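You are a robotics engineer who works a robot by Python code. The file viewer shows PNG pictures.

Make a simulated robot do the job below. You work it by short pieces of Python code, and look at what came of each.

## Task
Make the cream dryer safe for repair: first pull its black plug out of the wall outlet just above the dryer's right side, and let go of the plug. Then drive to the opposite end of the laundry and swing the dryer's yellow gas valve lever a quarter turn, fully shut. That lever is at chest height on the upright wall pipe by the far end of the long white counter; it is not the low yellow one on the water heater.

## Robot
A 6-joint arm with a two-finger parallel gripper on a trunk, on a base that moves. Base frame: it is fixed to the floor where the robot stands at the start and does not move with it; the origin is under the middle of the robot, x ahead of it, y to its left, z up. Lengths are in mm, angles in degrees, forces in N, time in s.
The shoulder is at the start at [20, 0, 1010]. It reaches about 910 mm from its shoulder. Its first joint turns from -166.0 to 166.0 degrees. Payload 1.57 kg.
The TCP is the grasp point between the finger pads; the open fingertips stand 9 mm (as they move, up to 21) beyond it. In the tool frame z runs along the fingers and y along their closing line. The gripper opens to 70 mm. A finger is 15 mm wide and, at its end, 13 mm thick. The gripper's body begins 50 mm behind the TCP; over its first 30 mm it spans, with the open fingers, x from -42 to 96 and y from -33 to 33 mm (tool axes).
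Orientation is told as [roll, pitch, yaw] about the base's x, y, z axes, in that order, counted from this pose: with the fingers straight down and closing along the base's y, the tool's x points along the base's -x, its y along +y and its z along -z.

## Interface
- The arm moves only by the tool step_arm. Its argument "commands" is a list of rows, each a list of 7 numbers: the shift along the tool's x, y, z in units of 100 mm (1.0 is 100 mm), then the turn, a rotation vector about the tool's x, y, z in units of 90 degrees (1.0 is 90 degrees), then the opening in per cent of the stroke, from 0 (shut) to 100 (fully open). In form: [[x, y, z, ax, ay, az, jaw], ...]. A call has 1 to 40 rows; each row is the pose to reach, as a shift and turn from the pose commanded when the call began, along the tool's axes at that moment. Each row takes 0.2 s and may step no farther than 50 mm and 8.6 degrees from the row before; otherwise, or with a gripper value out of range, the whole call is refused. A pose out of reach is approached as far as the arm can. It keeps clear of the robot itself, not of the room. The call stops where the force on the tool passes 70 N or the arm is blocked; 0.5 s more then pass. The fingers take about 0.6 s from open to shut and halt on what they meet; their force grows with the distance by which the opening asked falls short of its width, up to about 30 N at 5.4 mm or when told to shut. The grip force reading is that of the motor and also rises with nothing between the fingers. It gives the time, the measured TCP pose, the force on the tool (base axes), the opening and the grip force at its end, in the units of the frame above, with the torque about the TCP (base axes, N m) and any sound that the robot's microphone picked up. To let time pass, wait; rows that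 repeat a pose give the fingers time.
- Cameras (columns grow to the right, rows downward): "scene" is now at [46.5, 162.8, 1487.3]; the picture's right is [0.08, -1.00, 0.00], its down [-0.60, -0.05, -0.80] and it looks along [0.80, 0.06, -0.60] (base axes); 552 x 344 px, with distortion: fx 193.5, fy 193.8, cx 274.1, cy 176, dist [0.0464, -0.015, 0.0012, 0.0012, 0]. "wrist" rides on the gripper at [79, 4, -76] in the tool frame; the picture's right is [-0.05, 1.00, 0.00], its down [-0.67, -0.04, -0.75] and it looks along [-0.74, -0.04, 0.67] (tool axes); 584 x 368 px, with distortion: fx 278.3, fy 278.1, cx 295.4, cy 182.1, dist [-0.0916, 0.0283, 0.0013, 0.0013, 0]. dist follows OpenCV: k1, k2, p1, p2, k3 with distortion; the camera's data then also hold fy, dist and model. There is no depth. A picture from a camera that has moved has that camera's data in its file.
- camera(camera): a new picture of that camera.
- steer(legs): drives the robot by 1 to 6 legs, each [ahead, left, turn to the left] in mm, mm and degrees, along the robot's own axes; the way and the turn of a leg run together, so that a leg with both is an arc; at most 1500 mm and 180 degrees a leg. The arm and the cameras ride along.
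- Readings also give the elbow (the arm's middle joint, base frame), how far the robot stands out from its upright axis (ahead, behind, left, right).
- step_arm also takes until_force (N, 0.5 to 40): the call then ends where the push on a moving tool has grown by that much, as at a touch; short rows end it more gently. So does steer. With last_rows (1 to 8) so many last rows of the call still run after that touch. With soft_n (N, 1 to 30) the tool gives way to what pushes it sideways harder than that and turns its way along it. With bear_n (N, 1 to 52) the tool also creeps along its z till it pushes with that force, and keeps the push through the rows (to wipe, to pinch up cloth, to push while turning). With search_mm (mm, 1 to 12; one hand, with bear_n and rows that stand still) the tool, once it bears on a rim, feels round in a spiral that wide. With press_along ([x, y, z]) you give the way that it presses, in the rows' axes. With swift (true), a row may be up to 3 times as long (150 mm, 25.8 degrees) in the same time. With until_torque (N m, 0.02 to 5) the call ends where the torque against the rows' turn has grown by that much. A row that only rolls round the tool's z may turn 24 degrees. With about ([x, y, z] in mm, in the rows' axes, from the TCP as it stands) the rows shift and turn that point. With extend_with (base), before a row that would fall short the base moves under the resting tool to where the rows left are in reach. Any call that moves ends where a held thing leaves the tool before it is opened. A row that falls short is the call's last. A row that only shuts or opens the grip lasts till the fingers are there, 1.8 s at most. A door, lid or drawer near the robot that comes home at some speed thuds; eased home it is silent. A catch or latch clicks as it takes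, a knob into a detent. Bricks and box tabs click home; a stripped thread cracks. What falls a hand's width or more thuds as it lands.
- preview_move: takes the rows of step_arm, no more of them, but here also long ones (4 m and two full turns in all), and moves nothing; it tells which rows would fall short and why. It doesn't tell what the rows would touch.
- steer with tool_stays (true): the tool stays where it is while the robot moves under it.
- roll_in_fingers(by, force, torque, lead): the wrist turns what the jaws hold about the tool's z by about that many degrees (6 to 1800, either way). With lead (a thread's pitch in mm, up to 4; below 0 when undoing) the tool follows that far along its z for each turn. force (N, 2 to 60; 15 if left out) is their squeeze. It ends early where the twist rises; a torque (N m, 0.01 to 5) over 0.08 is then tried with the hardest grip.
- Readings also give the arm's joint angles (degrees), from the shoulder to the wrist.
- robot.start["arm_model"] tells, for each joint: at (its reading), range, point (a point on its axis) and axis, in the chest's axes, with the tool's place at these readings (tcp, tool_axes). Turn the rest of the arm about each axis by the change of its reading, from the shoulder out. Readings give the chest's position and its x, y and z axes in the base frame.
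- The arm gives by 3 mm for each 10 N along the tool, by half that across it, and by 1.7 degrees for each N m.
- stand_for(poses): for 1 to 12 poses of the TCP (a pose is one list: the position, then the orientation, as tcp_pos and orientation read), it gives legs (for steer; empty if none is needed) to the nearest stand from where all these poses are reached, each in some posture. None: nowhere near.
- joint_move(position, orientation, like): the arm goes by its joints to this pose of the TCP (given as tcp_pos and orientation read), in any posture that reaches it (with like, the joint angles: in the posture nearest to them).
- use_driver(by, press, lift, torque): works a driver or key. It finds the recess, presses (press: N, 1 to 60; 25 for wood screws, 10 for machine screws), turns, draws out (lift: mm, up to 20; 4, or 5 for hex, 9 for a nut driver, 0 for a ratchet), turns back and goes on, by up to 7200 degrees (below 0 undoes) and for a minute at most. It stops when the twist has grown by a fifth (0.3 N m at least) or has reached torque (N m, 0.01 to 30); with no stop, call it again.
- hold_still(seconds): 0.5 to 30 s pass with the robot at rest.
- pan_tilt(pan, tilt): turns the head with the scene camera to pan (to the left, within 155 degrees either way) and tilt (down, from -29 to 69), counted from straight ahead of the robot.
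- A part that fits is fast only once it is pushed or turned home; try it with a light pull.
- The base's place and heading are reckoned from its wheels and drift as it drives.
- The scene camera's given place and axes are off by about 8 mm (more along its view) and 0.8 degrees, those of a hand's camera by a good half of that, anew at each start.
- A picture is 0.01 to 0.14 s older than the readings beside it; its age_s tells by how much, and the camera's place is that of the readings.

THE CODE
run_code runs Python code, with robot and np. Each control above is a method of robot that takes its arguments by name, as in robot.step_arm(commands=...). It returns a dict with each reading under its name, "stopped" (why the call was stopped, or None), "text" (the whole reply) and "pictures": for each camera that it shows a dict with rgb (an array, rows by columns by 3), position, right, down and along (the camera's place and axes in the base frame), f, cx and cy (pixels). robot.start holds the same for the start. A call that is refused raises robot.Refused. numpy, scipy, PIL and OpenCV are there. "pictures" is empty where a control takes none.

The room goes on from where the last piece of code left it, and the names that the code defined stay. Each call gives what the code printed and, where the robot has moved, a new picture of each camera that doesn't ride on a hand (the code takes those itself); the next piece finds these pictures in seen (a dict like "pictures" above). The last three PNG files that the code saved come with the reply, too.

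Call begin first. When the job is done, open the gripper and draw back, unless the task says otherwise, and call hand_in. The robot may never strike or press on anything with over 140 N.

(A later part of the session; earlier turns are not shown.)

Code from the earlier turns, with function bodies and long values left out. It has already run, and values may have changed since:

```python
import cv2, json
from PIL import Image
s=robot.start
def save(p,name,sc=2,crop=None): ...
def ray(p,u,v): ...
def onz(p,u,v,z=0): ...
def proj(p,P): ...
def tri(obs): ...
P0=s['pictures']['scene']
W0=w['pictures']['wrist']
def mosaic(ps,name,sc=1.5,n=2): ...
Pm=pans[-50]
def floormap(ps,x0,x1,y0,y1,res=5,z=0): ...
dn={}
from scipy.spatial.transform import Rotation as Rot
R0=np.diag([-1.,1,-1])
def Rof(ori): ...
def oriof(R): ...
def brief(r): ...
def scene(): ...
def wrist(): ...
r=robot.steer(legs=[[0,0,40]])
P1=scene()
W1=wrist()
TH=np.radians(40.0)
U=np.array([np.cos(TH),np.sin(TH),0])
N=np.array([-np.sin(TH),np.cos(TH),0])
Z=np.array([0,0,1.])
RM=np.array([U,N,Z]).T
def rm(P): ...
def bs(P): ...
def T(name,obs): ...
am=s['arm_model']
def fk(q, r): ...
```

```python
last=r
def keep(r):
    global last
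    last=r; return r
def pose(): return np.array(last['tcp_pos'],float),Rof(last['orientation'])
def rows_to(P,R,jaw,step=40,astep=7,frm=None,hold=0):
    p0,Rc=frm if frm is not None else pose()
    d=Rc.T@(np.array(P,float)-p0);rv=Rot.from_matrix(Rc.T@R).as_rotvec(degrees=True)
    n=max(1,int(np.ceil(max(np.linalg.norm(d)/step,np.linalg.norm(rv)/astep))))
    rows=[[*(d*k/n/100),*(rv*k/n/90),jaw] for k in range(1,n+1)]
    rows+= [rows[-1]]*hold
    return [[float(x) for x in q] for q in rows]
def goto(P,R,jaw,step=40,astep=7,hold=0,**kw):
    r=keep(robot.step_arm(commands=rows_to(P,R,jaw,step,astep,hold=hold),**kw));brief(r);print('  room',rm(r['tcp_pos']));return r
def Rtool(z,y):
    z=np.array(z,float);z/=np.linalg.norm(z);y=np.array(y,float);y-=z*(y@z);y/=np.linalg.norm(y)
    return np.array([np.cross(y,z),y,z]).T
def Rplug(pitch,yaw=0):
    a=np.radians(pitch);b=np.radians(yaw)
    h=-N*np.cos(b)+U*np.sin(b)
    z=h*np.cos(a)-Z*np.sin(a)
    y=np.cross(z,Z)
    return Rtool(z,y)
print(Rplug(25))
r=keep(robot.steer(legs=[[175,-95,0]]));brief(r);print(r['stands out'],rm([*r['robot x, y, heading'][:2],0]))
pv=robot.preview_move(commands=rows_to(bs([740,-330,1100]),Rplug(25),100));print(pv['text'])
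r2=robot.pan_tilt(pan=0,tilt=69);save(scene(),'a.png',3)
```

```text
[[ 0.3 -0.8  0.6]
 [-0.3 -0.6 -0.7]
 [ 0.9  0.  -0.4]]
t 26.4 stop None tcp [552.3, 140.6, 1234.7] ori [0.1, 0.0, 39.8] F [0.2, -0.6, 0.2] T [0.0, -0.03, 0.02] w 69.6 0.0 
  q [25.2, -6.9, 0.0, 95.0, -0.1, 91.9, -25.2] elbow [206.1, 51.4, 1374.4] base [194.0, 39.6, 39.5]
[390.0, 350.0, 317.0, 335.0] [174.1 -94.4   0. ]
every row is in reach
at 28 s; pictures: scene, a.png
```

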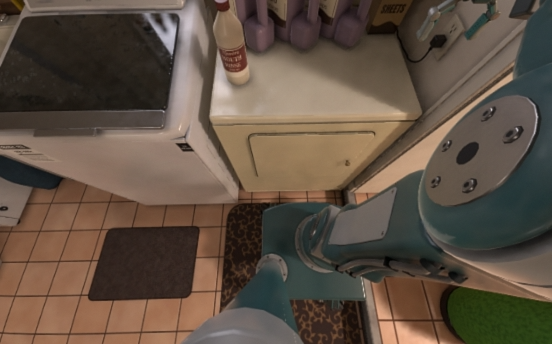

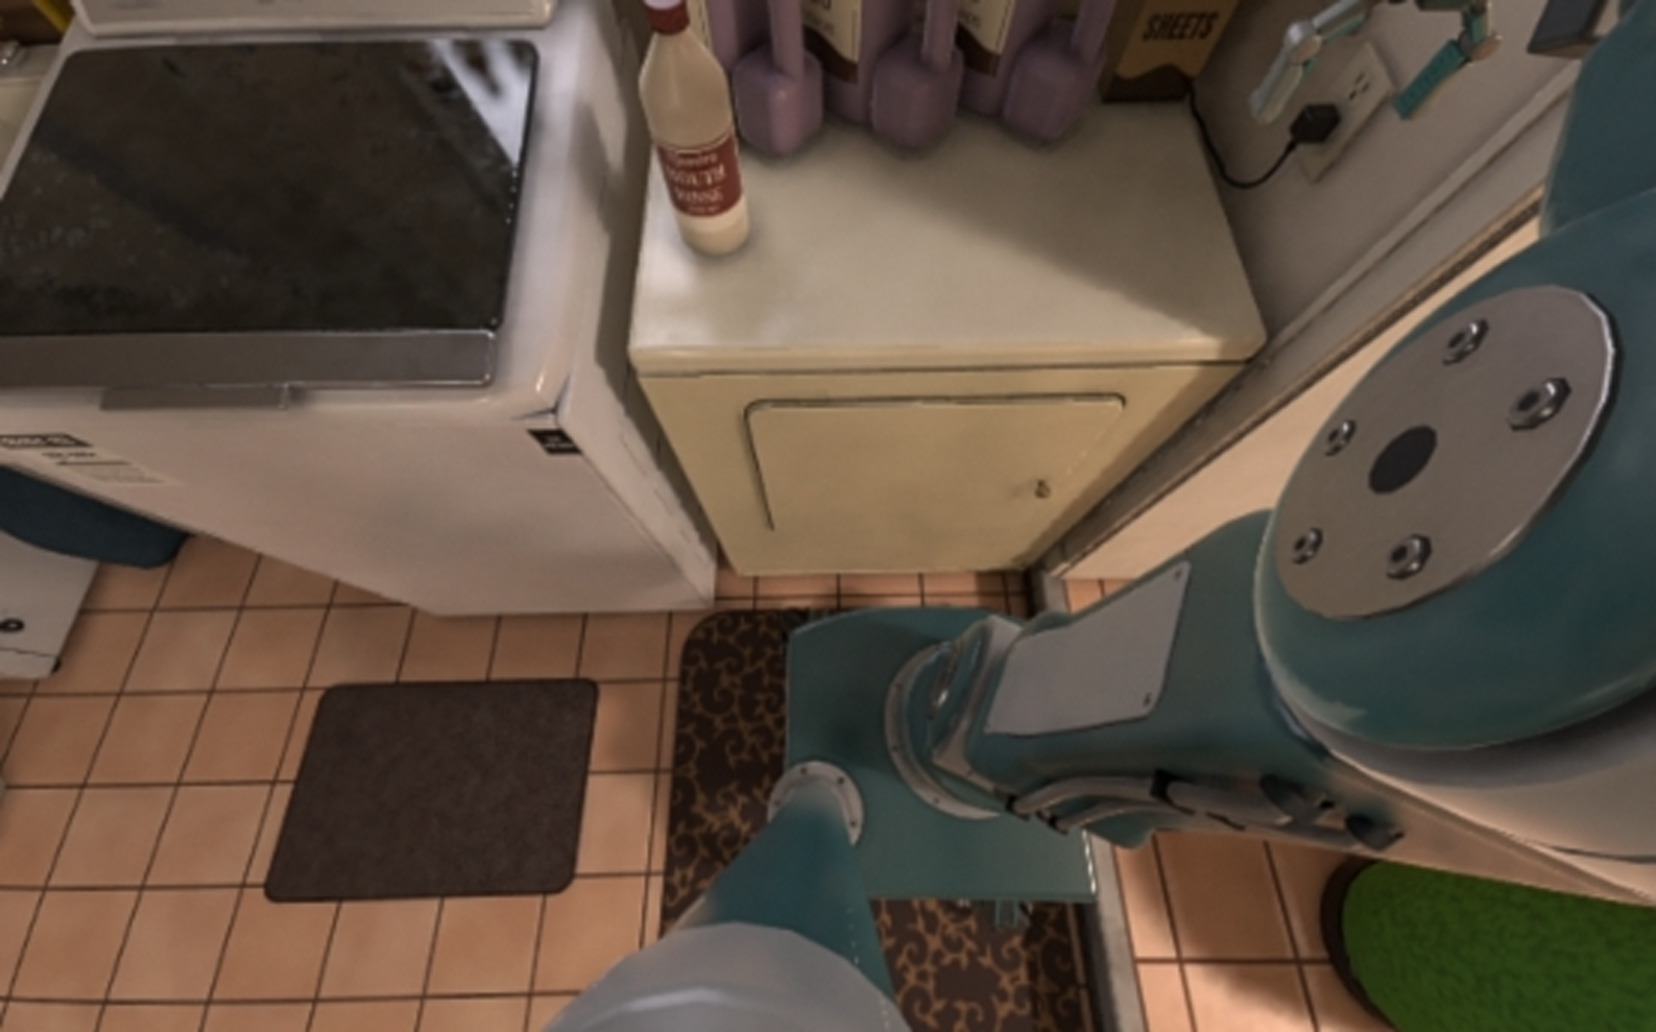

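```python
P2=seen['scene']
from scipy.optimize import least_squares
idx=[0,1,3,4,5,6]
def ik(P,R,q0,r=None):
    r=r or last
    def f(x):
        q=np.zeros(7);q[idx]=x
        _,t,Rt=fk(q,r)
        return np.r_[t-P,5*Rot.from_matrix(Rt.T@R).as_rotvec(degrees=True)]
    lo=[am['range'][i][0] for i in idx];hi=[am['range'][i][1] for i in idx]
    o=least_squares(f,np.clip(np.array(q0)[idx],np.array(lo)+.1,np.array(hi)-.1),bounds=(lo,hi))
    q=np.zeros(7);q[idx]=o.x;return q,np.linalg.norm(o.fun)
def sim(P,R,n=6,frm=None,q=None,r=None):
    r=r or last
    p0,Rc=frm or pose();q=np.array(r['joint angles'] if q is None else q)
    rv=Rot.from_matrix(Rc.T@R).as_rotvec()
    for k in range(1,4*n+1):
        a=k/4/n
        q,e=ik(p0+(P-p0)*a,Rc@Rot.from_rotvec(rv*a).as_matrix(),q,r)
        if k%4==0:
            pts,t,_=fk(q,r);print(q,round(e,1),'elb',rm(pts[3]),'wr',rm(pts[5]),'tcp',rm(t))
    return q
q=sim(bs([740,-330,1100]),Rplug(25))
sim(bs([835,-500,990]),Rplug(25),3,(bs([740,-330,1100]),Rplug(25)),q)
T('plug',[(P0,289,145.7),(P2,438,41),(Pm,69.3,215.8)])
robot.pan_tilt(pan=-15,tilt=40)
r=goto(bs([740,-330,1100]),Rplug(25),100,hold=1)
W2=wrist();save(W2,'w.png',2)
```

```text
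[ 19.1   0.7   0.   91.  -11.2  92.3 -32.5] 0.0 elb [ 237.3 -111.7 1371.7] wr [ 575.8 -230.6 1399.3] tcp [ 551.2 -261.1 1212.2]
[ 14.4   7.7   0.   88.1 -22.5  91.4 -40.4] 0.0 elb [ 281.  -119.4 1363.7] wr [ 629.3 -210.  1365. ] tcp [ 589.  -274.9 1189.8]
[ 10.7  14.1   0.   86.4 -33.9  89.1 -48.3] 0.0 elb [ 320.2 -121.3 1352. ] wr [ 672.4 -189.1 1324. ] tcp [ 626.7 -288.7 1167.3]
[  8.1  19.7   0.   86.  -45.4  85.3 -55.7] 0.0 elb [ 353.7 -120.4 1338.1] wr [ 704.8 -171.4 1278. ] tcp [ 664.5 -302.4 1144.9]
[  6.5  24.7   0.   86.5 -57.3  80.1 -62.2] 0.0 elb [ 381.8 -119.3 1323.2] wr [ 726.8 -159.8 1229.5] tcp [ 702.2 -316.2 1122.5]
[  6.   29.1   0.   87.7 -69.8  73.9 -67.5] 0.0 elb [ 405.5 -120.3 1308. ] wr [ 740.1 -156.8 1180.8] tcp [ 740. -330. 1100.]
[ 11.2  37.5   0.   79.8 -71.8  69.4 -68.6] 0.0 elb [ 442.9 -147.1 1274.3] wr [ 771.7 -213.5 1144.1] tcp [ 771.7 -386.7 1063.3]
[ 15.7  47.1   0.   68.6 -72.7  66.  -71.5] 0.0 elb [ 477.5 -177.3 1228.5] wr [ 803.4 -270.2 1107.4] tcp [ 803.3 -443.3 1026.7]
[ 19.6  59.    0.   52.  -71.6  64.  -77.7] 0.0 elb [ 508.  -209.1 1163.7] wr [ 835.1 -326.8 1070.8] tcp [ 835. -500.  990.]
plug room [1217.  -814.6  733.6] [11.0, 17.9, 7.0]
t 33.3 stop None tcp [777.4, 222.8, 1100.4] ori [0.3, 65.2, 130.5] F [0.1, -0.5, -0.4] T [-0.01, 0.01, -0.03] w 69.6 0.1 
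  q [6.1, 29.0, 0.0, 88.2, -70.1, 73.7, -67.2] elbow [386.7, 170.0, 1309.3] base [194.0, 39.6, 39.5]
  room [ 738.7 -329.  1100.4]
at 33 s; pictures: scene, w.png
```

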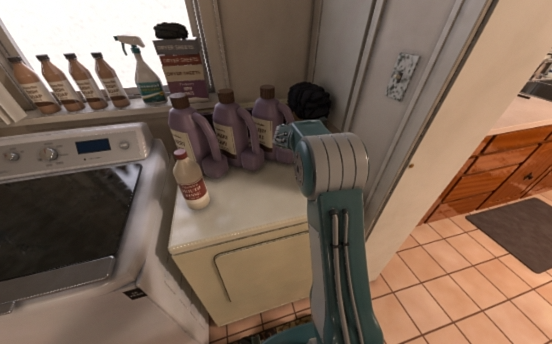

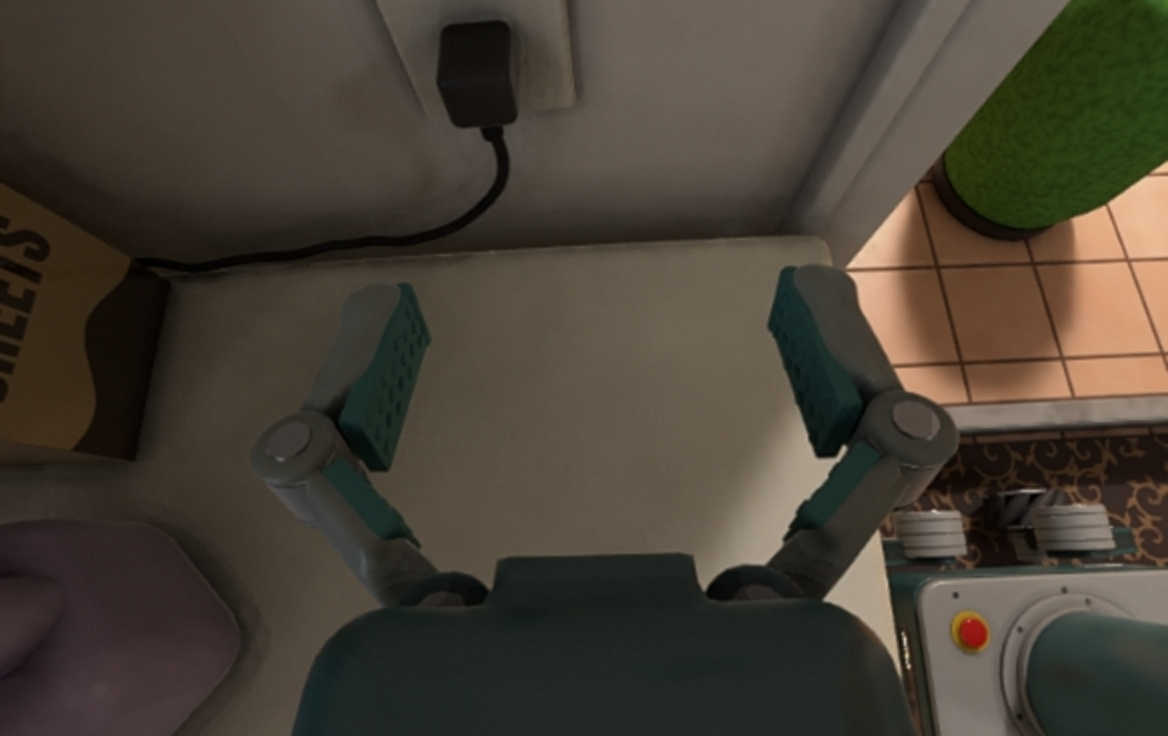

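```python
print(T('plug',[(W2,239,41),(P2,436,42)]))
r=goto(bs([725,-385,1060]),Rplug(15),100,hold=1);W3=wrist();save(W3,'a.png',2)
r=goto(bs([810,-385,1060]),Rplug(15),100,hold=1);W4=wrist();save(W4,'b.png',2)
```

```text
plug room [ 784.  -450.2 1027.4] [14.9, 14.9]
[ 889.9  159.1 1027.4]
t 34.4 stop None tcp [803.3, 169.7, 1060.2] ori [-0.8, 74.9, 129.2] F [-0.8, -0.2, 0.1] T [-0.01, 0.01, 0.02] w 69.6 0.0 
  q [11.2, 33.0, 0.0, 94.1, -84.4, 71.9, -55.0] elbow [414.5, 161.3, 1292.0] base [193.8, 39.8, 39.5]
  room [ 724.4 -386.4 1060.2]
t 35.4 stop None tcp [869.1, 227.6, 1058.4] ori [0.3, 75.2, 130.0] F [-0.3, -0.2, -1.1] T [0.0, 0.02, -0.01] w 69.6 0.0 
  q [9.3, 45.8, 0.0, 71.2, -80.7, 75.3, -65.4] elbow [456.2, 197.9, 1235.0] base [194.0, 39.6, 39.5]
  room [ 812.1 -384.3 1058.4]
at 35 s; pictures: scene, a.png, b.png
```

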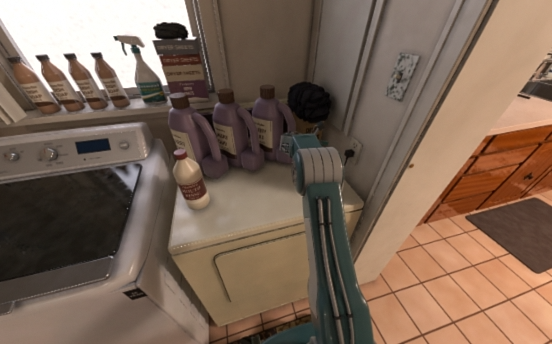

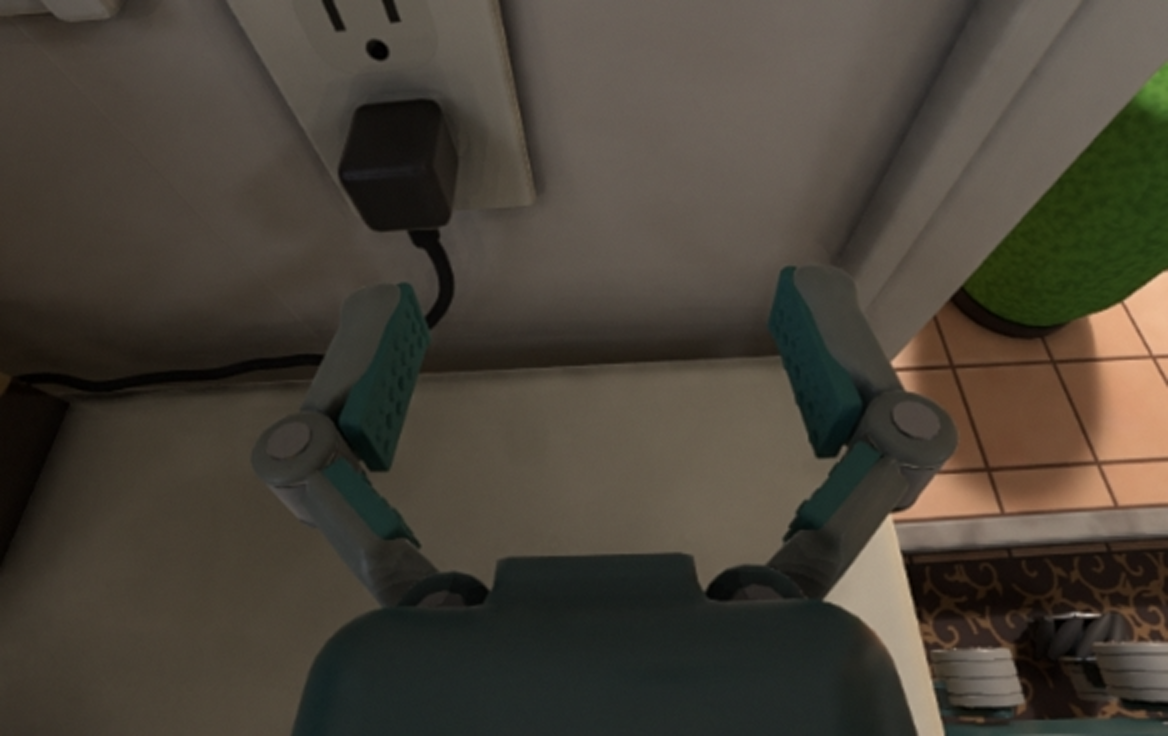

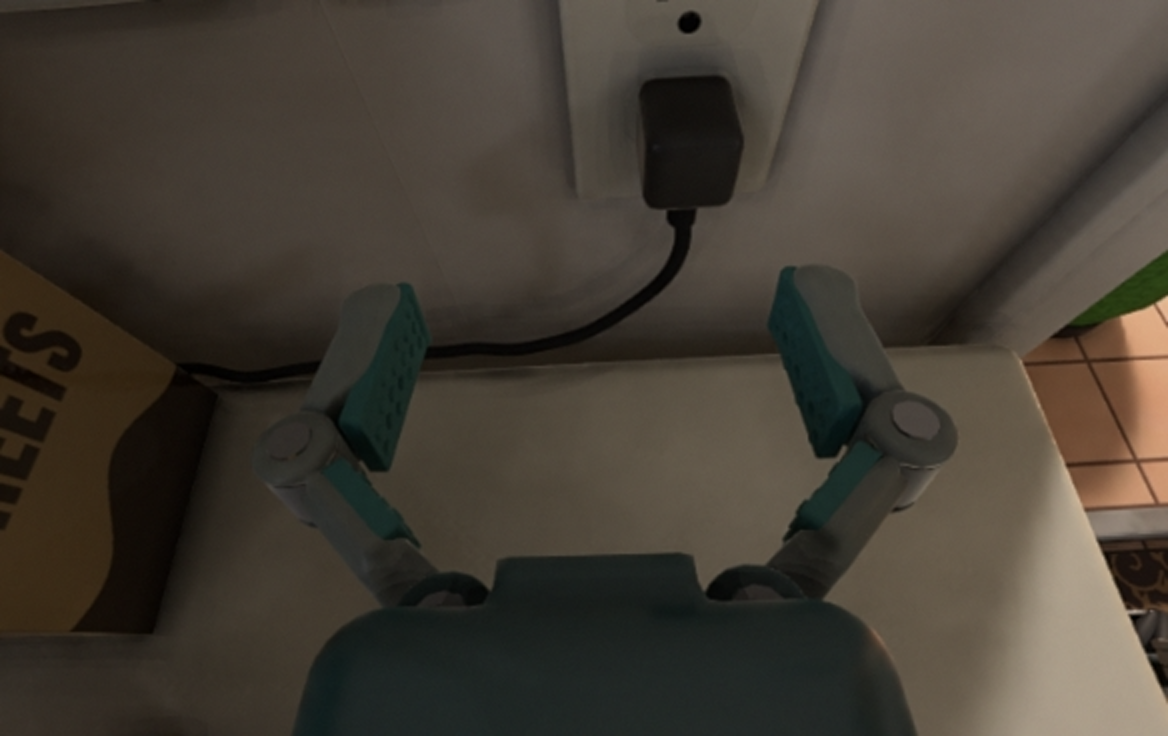

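```python
def zoom(p,box,sc,gain=1.0,gamma=1.0,grid=10):
    x0,y0,x1,y1=box
    im=p['rgb'][y0:y1,x0:x1].astype(float)/255
    im=(np.clip(im*gain,0,1)**gamma*255).astype(np.uint8)
    im=cv2.resize(im,None,fx=sc,fy=sc,interpolation=cv2.INTER_CUBIC)
    for x in range(int(np.ceil(x0/grid))*grid,x1,grid):
        X=int((x-x0+.5)*sc);cv2.line(im,(X,0),(X,8),(0,255,0),1);cv2.putText(im,str(x),(X-12,20),0,0.4,(0,255,0))
    for y in range(int(np.ceil(y0/grid))*grid,y1,grid):
        Y=int((y-y0+.5)*sc);cv2.line(im,(0,Y),(8,Y),(0,255,0),1);cv2.putText(im,str(y),(10,Y+4),0,0.4,(0,255,0))
    return im
Image.fromarray(zoom(W2,(180,0,310,90),8,2,.7)).save('a.png')
Image.fromarray(zoom(W3,(140,0,290,140),7,2,.7)).save('b.png')
Image.fromarray(zoom(W4,(270,0,420,130),7,2,.7)).save('c.png')
```

```text
at 35 s; pictures: a.png, b.png, c.png
```

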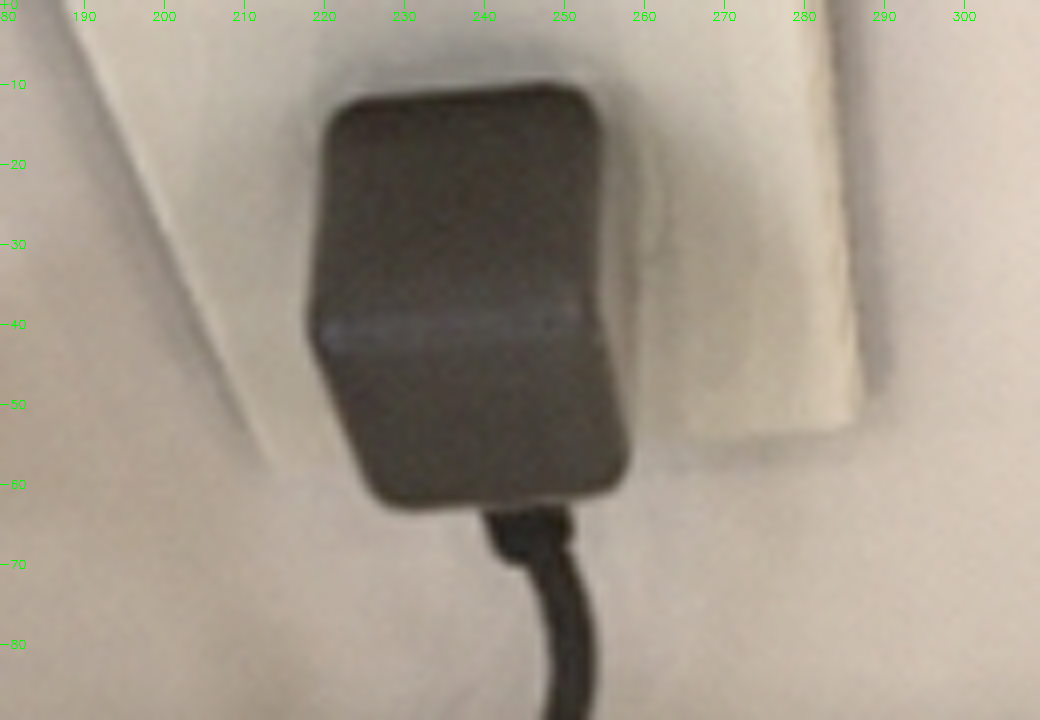

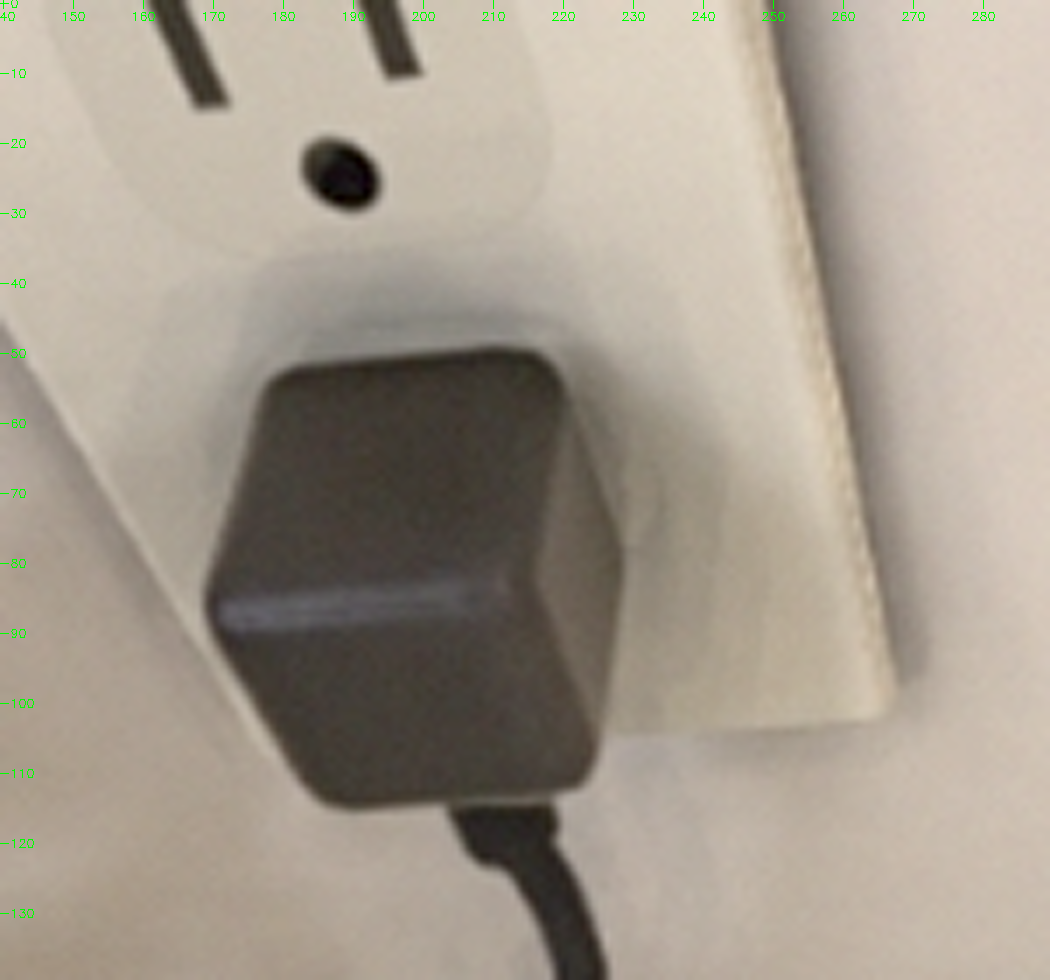

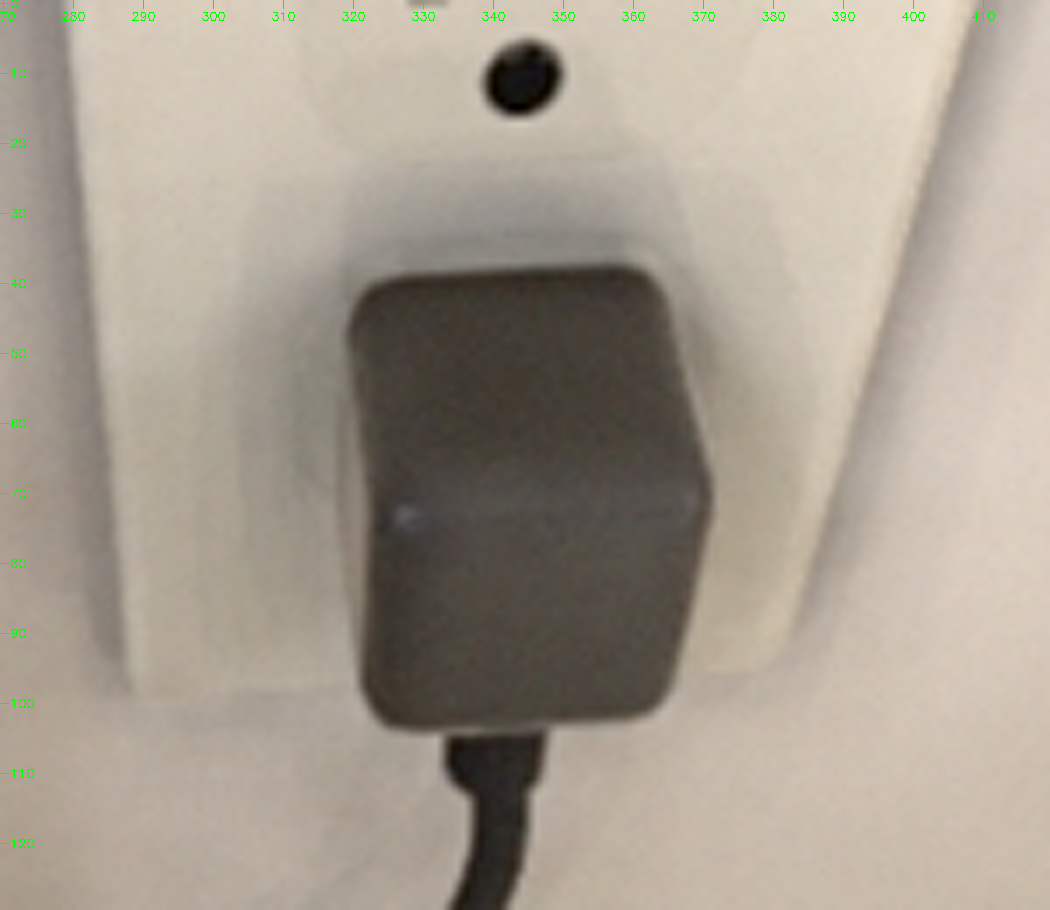

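```python
T('ground hole',[(W3,188.2,24.5),(W4,344.3,10.6)])
T('top outer L',[(W2,218.3,41),(W3,169,87),(W4,322.5,73)])
T('top outer R',[(W2,253.7,38.7),(W3,216,83),(W4,371,70.5)])
T('top inner mid',[(W2,237,10.7),(W3,199,50.3),(W4,341.5,38)])
T('bot outer mid',[(W2,242,62.5),(W3,204,114.3),(W4,343.5,103.3)])
T('plate BR',[(W2,286.3,52.5),(W3,266.5,102),(W4,380.5,95)])
T('plate BL',[(W2,213,58.5),(W4,288,100)])
T('relief',[(W2,245.5,68),(W3,212,121),(W4,340.5,111)])
T('box corner',[(W2,84.5,140),(W3,34,201),(W4,108.5,196.5)])
T('box corner2',[(W2,67,229.5),(W4,76.5,316)])
T('dryer corner',[(W2,411,119),(W4,506,174)])
for p,(a,b) in ((W2,((200,129),(390,118))),(W3,((215,186),(385,177))),(W4,((220,185),(385,177)))):
    A=rm(onz(p,*a,910));B=rm(onz(p,*b,910));print(A,B,np.degrees(np.arctan2((A-B)[1],(A-B)[0])))
print(rm(onz(W2,120,320,940)),rm(onz(W2,75,263,940)))
# where do the fingertips appear vs. model
p0,Rc=pose()
print(proj(W4,[p0+Rc@np.array([7.5,sg*35,9]) for sg in(-1,1)]),proj(W4,[p0+Rc@np.array([-7.5,sg*35,9]) for sg in(-1,1)]))
```

```text
ground hole room [ 782.2 -478.  1068.5] [0.2, 0.2]
top outer L room [ 795.  -450.3 1050.1] [0.7, 0.5, 0.6]
top outer R room [ 768.5 -451.3 1049.3] [0.6, 0.1, 0.7]
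top inner mid room [ 782.  -478.2 1051.2] [0.5, 0.1, 0.6]
bot outer mid room [ 781.9 -447.8 1028.3] [0.4, 0.4, 0.4]
plate BR room [ 748.2 -480.4 1000.9] [0.2, 0.2, 0.1]
plate BL room [ 817.7 -481.4  998.6] [0.2, 0.2]
relief room [ 782.  -453.5 1014.9] [0.2, 0.4, 0.4]
box corner room [1000.6 -440.9  925.5] [0.7, 0.9, 0.4]
box corner2 room [1000.2 -333.6  923.6] [0.3, 0.3]
dryer corner room [ 610.  -452.7  917.8] [0.2, 0.2]
[ 860.9 -455.5  910. ] [ 631.5 -459.4  910. ] 0.9754932737758605
[ 813.6 -456.9  910. ] [ 642.7 -460.   910. ] 1.027540508131867
[ 893.7 -456.7  910. ] [ 727.7 -458.3  910. ] 0.554266145424608
[ 911.1 -246.   940. ] [ 967.8 -297.6  940. ]
[[207.2 149.1]
 [377.9 142. ]] [[216.5 173.9]
 [372.4 168.1]]
at 35 s; pictures: none, as the robot has not moved
```

```python
Rg=Rplug(15)
zt=Rg[:,2]
C=bs([783.5,-463,1037.5])
r=goto(C-zt*45,Rg,65,step=25,hold=3)
W5=wrist();save(W5,'a.png',2)
Image.fromarray(zoom(W5,(210,50,390,230),5,2,.7)).save('b.png')
print(proj(W5,[bs([795,-450.3,1050]),bs([768.5,-451,1050]),bs([782,-478,1051]),bs([782,-447.8,1028.3])]))
```

```text
t 36.5 stop None tcp [870.6, 183.4, 1048.2] ori [0.1, 74.8, 129.9] F [0.2, -0.1, -0.3] T [-0.03, 0.0, 0.0] w 45.6 0.0 
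  q [13.1, 43.2, 0.0, 77.5, -83.2, 71.2, -62.1] elbow [459.6, 176.6, 1247.4] base [193.9, 39.7, 39.5]
  room [ 784.8 -419.1 1048.2]
[[269.4 109.7]
 [329.  105.6]
 [297.2  63.9]
 [300.4 141.1]]
at 37 s; pictures: scene, a.png, b.png
```

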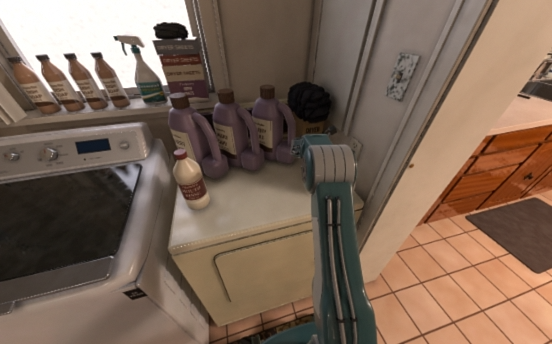

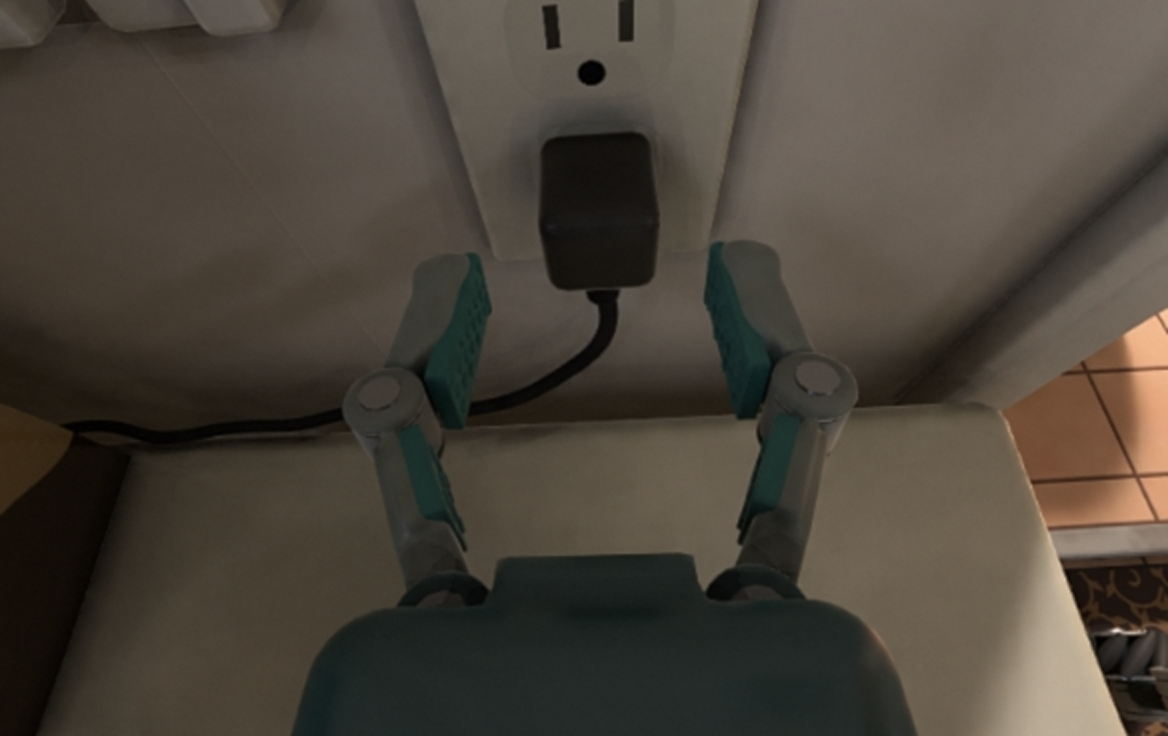

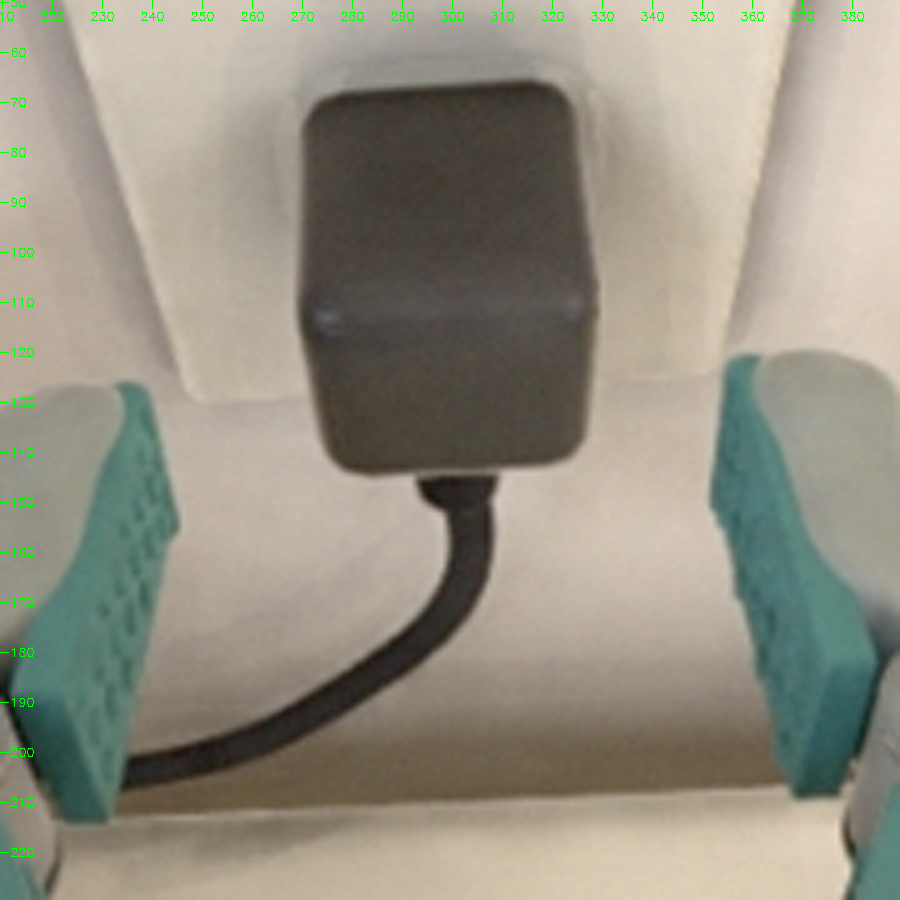

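```python
p0,Rc=pose()
def intool(p,u,v,y):
    o,d=ray(p,u,v);o=Rc.T@(o-p0);d=Rc.T@d;return o+d*(y-o[1])/d[1]
# use pad-pair width for depth
for a,b in(((239,128),(354.5,123)),((245,155),(351.5,151)),((221,188),(373,182)),((231,214),(368,209))):
    o,d1=ray(W5,*a);o,d2=ray(W5,*b);o=Rc.T@(o-p0);d1=Rc.T@d1;d2=Rc.T@d2
    al=Rc.T@W5['along'];d1/=d1@al;d2/=d2@al
    t=45.6/np.linalg.norm(d1-d2);print(o+t*d1,o+t*d2)
r=goto(C-zt*13+bs([0.7,0,0]),Rg,65,step=8,hold=1,until_force=5)
W6=wrist();save(W6,'a.png',2)
```

```text
[ 13.6 -20.8  12.2] [12.5 24.7 13.6]
[ -0.1 -20.9  11.4] [-1.4 24.7 12.6]
[ 17.5 -20.7 -22.4] [ 16.3  24.8 -21.1]
[  4.8 -20.5 -22.9] [  3.5  25.  -21.7]
t 38.9 stop None tcp [888.0, 158.1, 1040.6] ori [0.3, 74.8, 130.6] F [0.3, 0.4, 0.2] T [-0.01, 0.01, -0.02] w 45.6 0.1 
  q [16.0, 44.4, 0.0, 76.4, -84.8, 68.3, -62.3] elbow [470.5, 164.4, 1242.6] base [194.0, 39.6, 39.5]
  room [ 781.9 -449.7 1040.6]
at 39 s; pictures: scene, a.png
```

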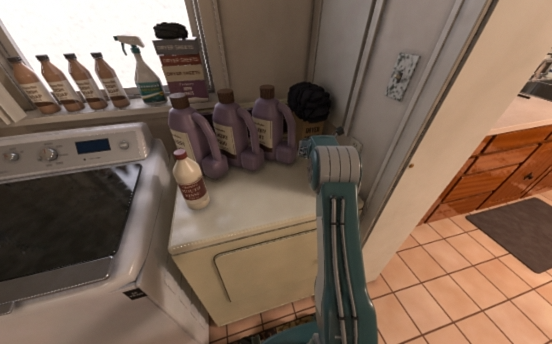

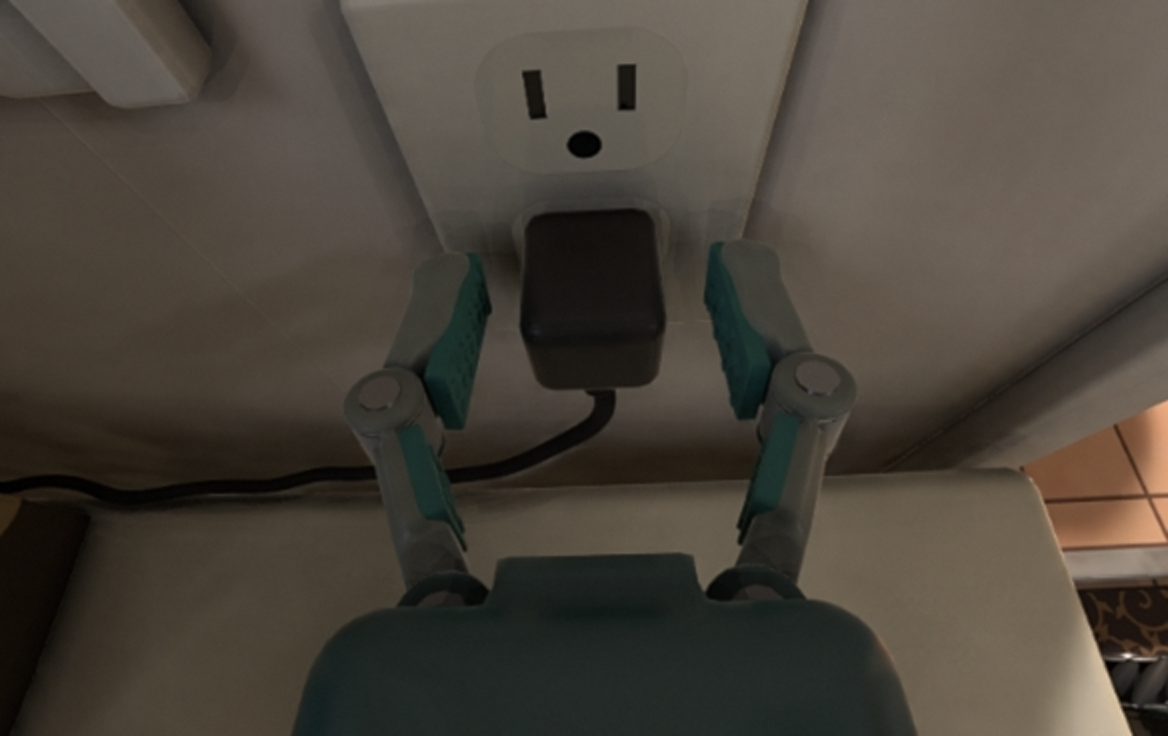

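```python
print(proj(W6,[bs([795,-450.3,1050]),bs([768.5,-451,1050]),bs([782,-478,1051]),bs([782,-447.8,1028.3])])*2)
r=goto(bs([783.5,-452,1038.5]),Rg,65,step=8,hold=1,until_force=5)
r=keep(robot.step_arm(commands=[[0,0,0,0,0,0,50],[0,0,0,0,0,0,42],[0,0,0,0,0,0,42]]));brief(r)
r=keep(robot.step_arm(commands=[[0,0,0,0,0,0,0]]*3));brief(r);print(rm(r['tcp_pos']),rm(r['contact_force']))
W7=wrist();save(W7,'a.png',2)
```

```text
[[524.  327. ]
 [666.4 319.2]
 [592.1 207.8]
 [598.1 385.4]]
t 39.7 stop None tcp [892.1, 155.8, 1040.2] ori [-0.1, 75.2, 129.8] F [-0.6, -0.3, 0.1] T [0.06, 0.04, 0.01] w 45.6 0.0 
  q [16.2, 45.2, 0.0, 75.5, -85.0, 68.6, -62.2] elbow [474.9, 165.6, 1237.1] base [194.0, 39.6, 39.5]
  room [ 783.5 -454.1 1040.2]
t 40.9 stop None tcp [892.0, 156.2, 1040.0] ori [0.4, 75.2, 130.2] F [-1.5, -0.3, 0.9] T [-0.04, 0.0, -0.04] w 29.4 0.3 
  q [16.2, 45.3, 0.0, 75.4, -85.0, 68.7, -62.4] elbow [471.9, 165.0, 1236.3] base [194.0, 39.6, 39.5]
t 41.9 stop None tcp [891.4, 156.2, 1040.1] ori [0.9, 75.1, 130.4] F [-2.8, -1.7, -0.2] T [-0.02, 0.01, -0.04] w 28.0 29.7 
  q [16.2, 45.3, 0.0, 75.4, -84.8, 68.9, -62.5] elbow [471.9, 165.0, 1236.3] base [194.0, 39.6, 39.5]
[ 783.3 -453.3 1040.1] [-3.2  0.5 -0.2]
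at 42 s; pictures: scene, a.png
```

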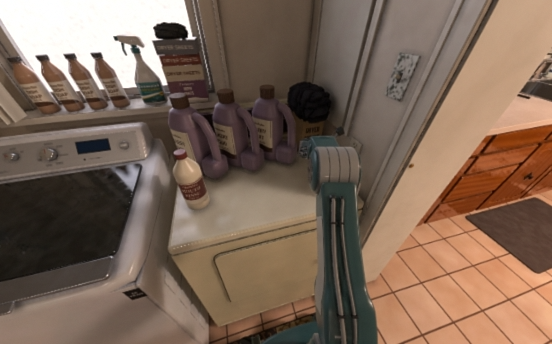

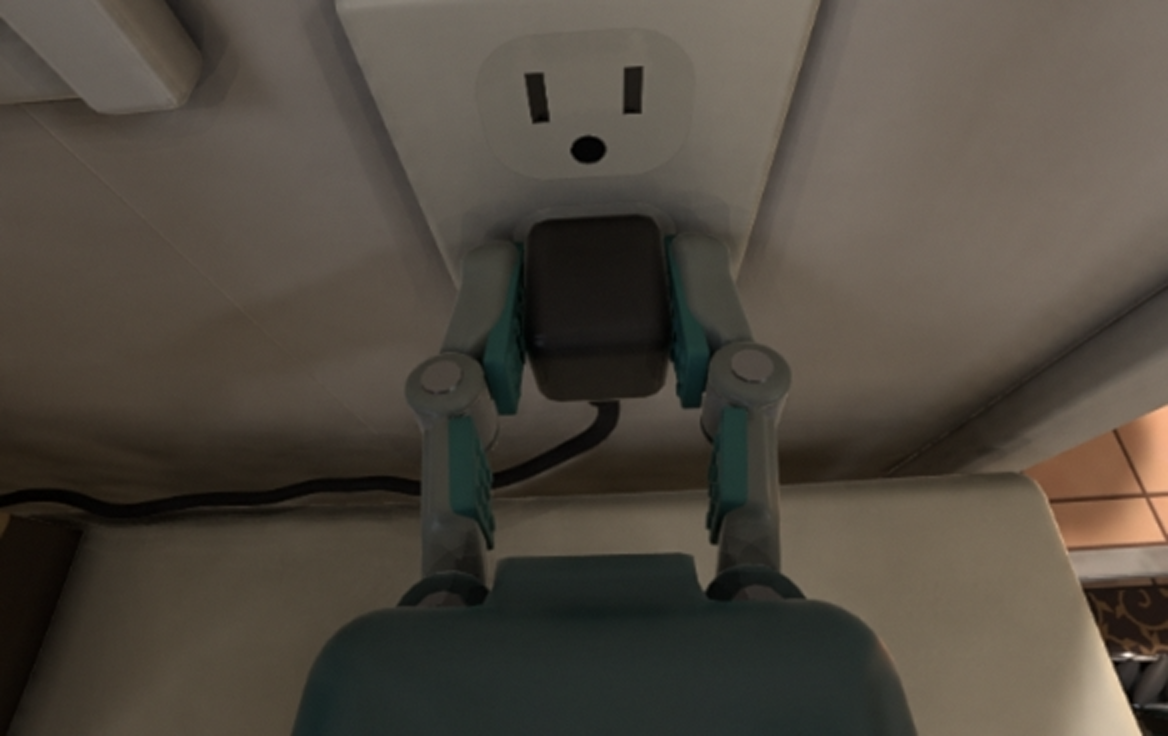

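```python
def shift(d,jaw,step=4,hold=1,**kw):
    p0,Rc=pose();d=np.array(d,float);n=max(1,int(np.ceil(np.linalg.norm(d)/step)));t=Rc.T@d/100
    rows=[[*(float(x) for x in t*k/n),0,0,0,jaw] for k in range(1,n+1)];rows+=[rows[-1]]*hold
    r=keep(robot.step_arm(commands=rows,**kw));brief(r);print('  room',rm(r['tcp_pos']),'Froom',rm(r['contact_force']));return r
for i in range(3):
    r=shift(N*6,0,step=2)
    if r['stopped'] or np.linalg.norm(r['contact_force'])>45: break
W8=wrist();save(W8,'a.png',2)
```

```text
t 42.8 stop None tcp [891.4, 156.1, 1040.1] ori [0.7, 75.3, 130.3] F [8.1, -6.1, 0.0] T [-0.05, 0.0, -0.03] w 28.0 29.9 
  q [16.0, 45.1, 0.0, 75.8, -85.0, 69.0, -62.2] elbow [474.1, 166.8, 1241.4] base [194.3, 39.4, 39.5]
  room [ 783.2 -453.4 1040.1] Froom [ 2.3 -9.9  0. ]
t 44.0 stop None tcp [885.3, 163.5, 1040.4] ori [0.6, 75.2, 130.5] F [-0.4, 0.7, 0.9] T [0.03, 0.0, 0.0] w 28.0 30.4 
  q [15.2, 44.6, 0.0, 76.6, -84.6, 69.6, -61.8] elbow [465.9, 167.3, 1244.4] base [194.1, 39.5, 39.5]
  >> heard: pop
  room [ 783.3 -443.8 1040.4] Froom [0.1 0.8 0.9]
t 45.2 stop None tcp [880.0, 170.5, 1040.1] ori [0.6, 75.2, 130.4] F [0.7, -0.2, 0.4] T [0.02, 0.03, 0.01] w 28.0 29.5 
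  q [14.5, 44.5, 0.0, 76.9, -84.4, 70.1, -61.6] elbow [467.3, 173.7, 1243.5] base [194.0, 39.6, 39.5]
  room [ 783.7 -435.  1040.1] Froom [ 0.4 -0.6  0.4]
at 45 s; pictures: scene, a.png
```

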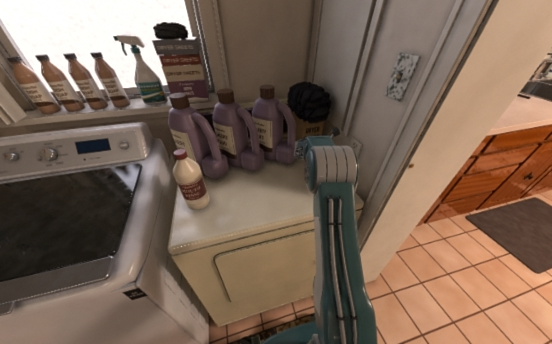

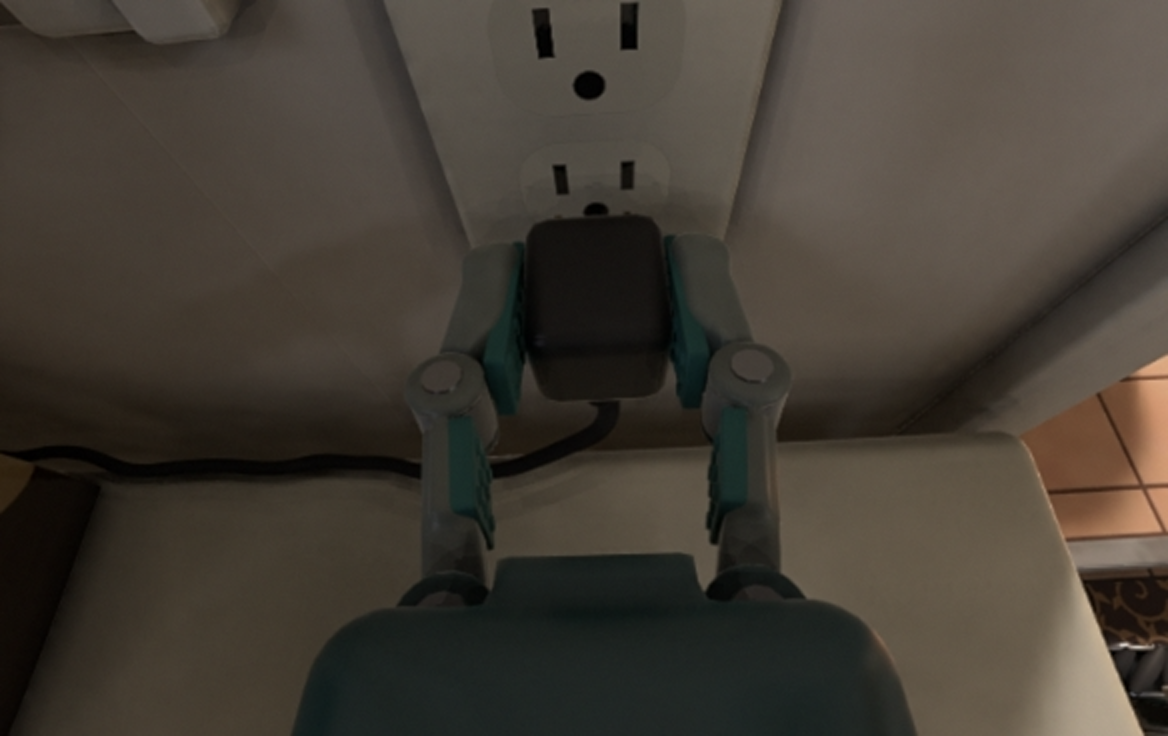

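```python
r=shift(N*35,0,step=10)
Rl=Rplug(45)
sim(bs([795,-375,945]),Rl,3)
r=goto(bs([792,-380,995]),Rl,0,step=12,astep=4,hold=2)
W9=wrist();save(W9,'a.png',2)
```

```text
t 46.4 stop None tcp [857.1, 198.4, 1041.2] ori [0.6, 75.2, 130.4] F [-0.3, -0.2, 0.7] T [-0.03, 0.0, 0.01] w 28.0 29.9 
  q [11.3, 43.2, 0.0, 79.2, -83.1, 72.7, -60.1] elbow [459.0, 183.1, 1248.8] base [194.0, 39.6, 39.5]
  room [ 784.1 -399.  1041.2] Froom [-0.4  0.   0.7]
[ 11.5  44.    0.   77.4 -73.4  68.1 -64.5] 0.0 elb [ 469.8 -151.7 1243.5] wr [ 788.3 -217.6 1089.5] tcp [ 787.7 -391.  1009.1]
[ 12.2  45.    0.   76.  -63.4  63.6 -69.3] 0.0 elb [ 473.1 -156.1 1238.4] wr [ 791.7 -226.3 1086.5] tcp [ 791.4 -383.   977.1]
[ 13.4  46.5   0.   74.3 -52.8  59.7 -75.2] 0.0 elb [ 477.5 -163.1 1231. ] wr [ 795.1 -239.9 1080.1] tcp [ 795. -375.  945.]
t 48.5 stop None tcp [852.3, 216.6, 995.5] ori [-0.5, 45.3, 129.9] F [-0.2, -0.9, 0.7] T [-0.03, 0.01, 0.0] w 28.0 29.8 
  q [14.0, 42.4, 0.0, 73.7, -51.2, 61.7, -79.6] elbow [459.2, 170.1, 1251.1] base [194.0, 39.6, 39.5]
  room [ 792.1 -381.9  995.5]
at 49 s; pictures: scene, a.png
```

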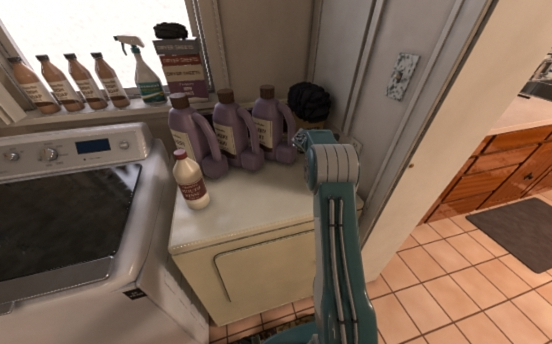

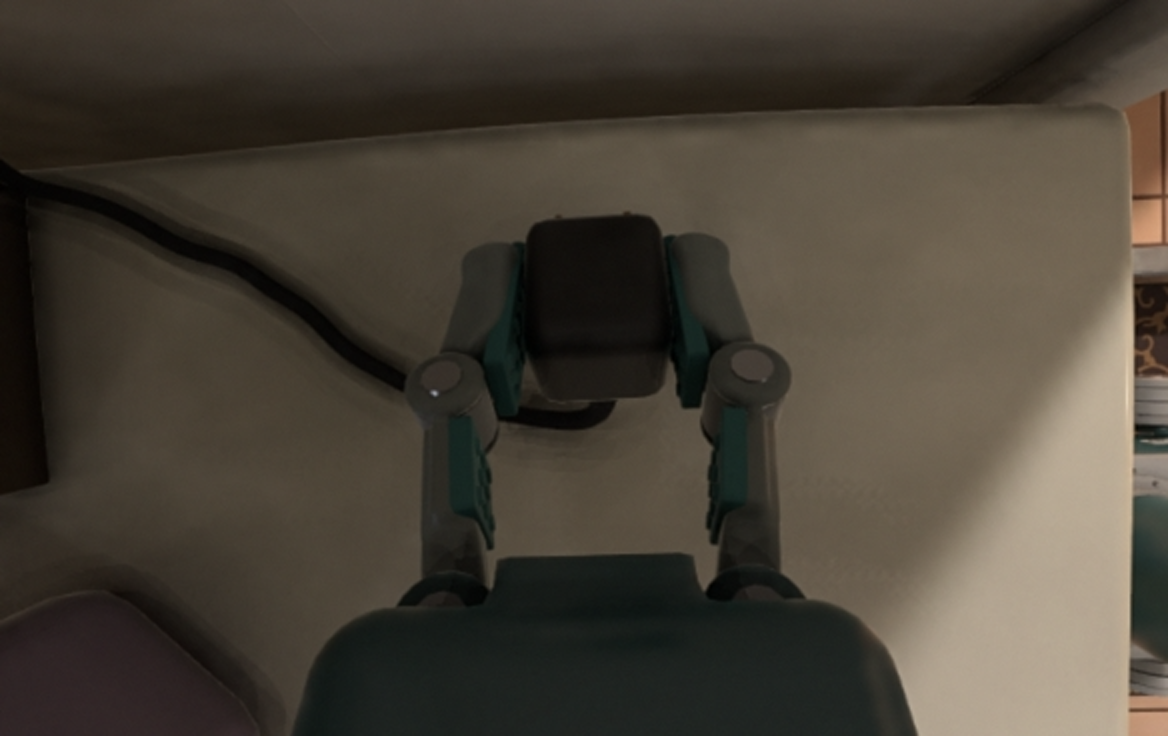

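```python
r=shift(-Z*65+N*8,0,step=3,hold=0,until_force=3)
W10=wrist();save(W10,'a.png',2)
```

```text
t 52.1 stop stopped in row 16: the force on the tool changed by as much as was asked; the commanded pose now lies on the row's line, as far along as the tool got tcp [849.3, 220.6, 955.2] ori [-0.5, 45.1, 129.9] F [-0.2, -0.8, 2.4] T [0.1, 0.05, -0.02] w 28.0 29.8 
  q [13.6, 45.0, 0.0, 75.9, -53.2, 58.9, -74.9] elbow [464.6, 177.9, 1239.2] base [194.0, 39.6, 39.5]
  >> stopped in row 16: the force on the tool changed by as much as was asked; the commanded pose now lies on the row's line, as far along as the tool got
  room [ 792.4 -376.9  955.2] Froom [-0.7 -0.5  2.4]
at 52 s; pictures: scene, a.png
```

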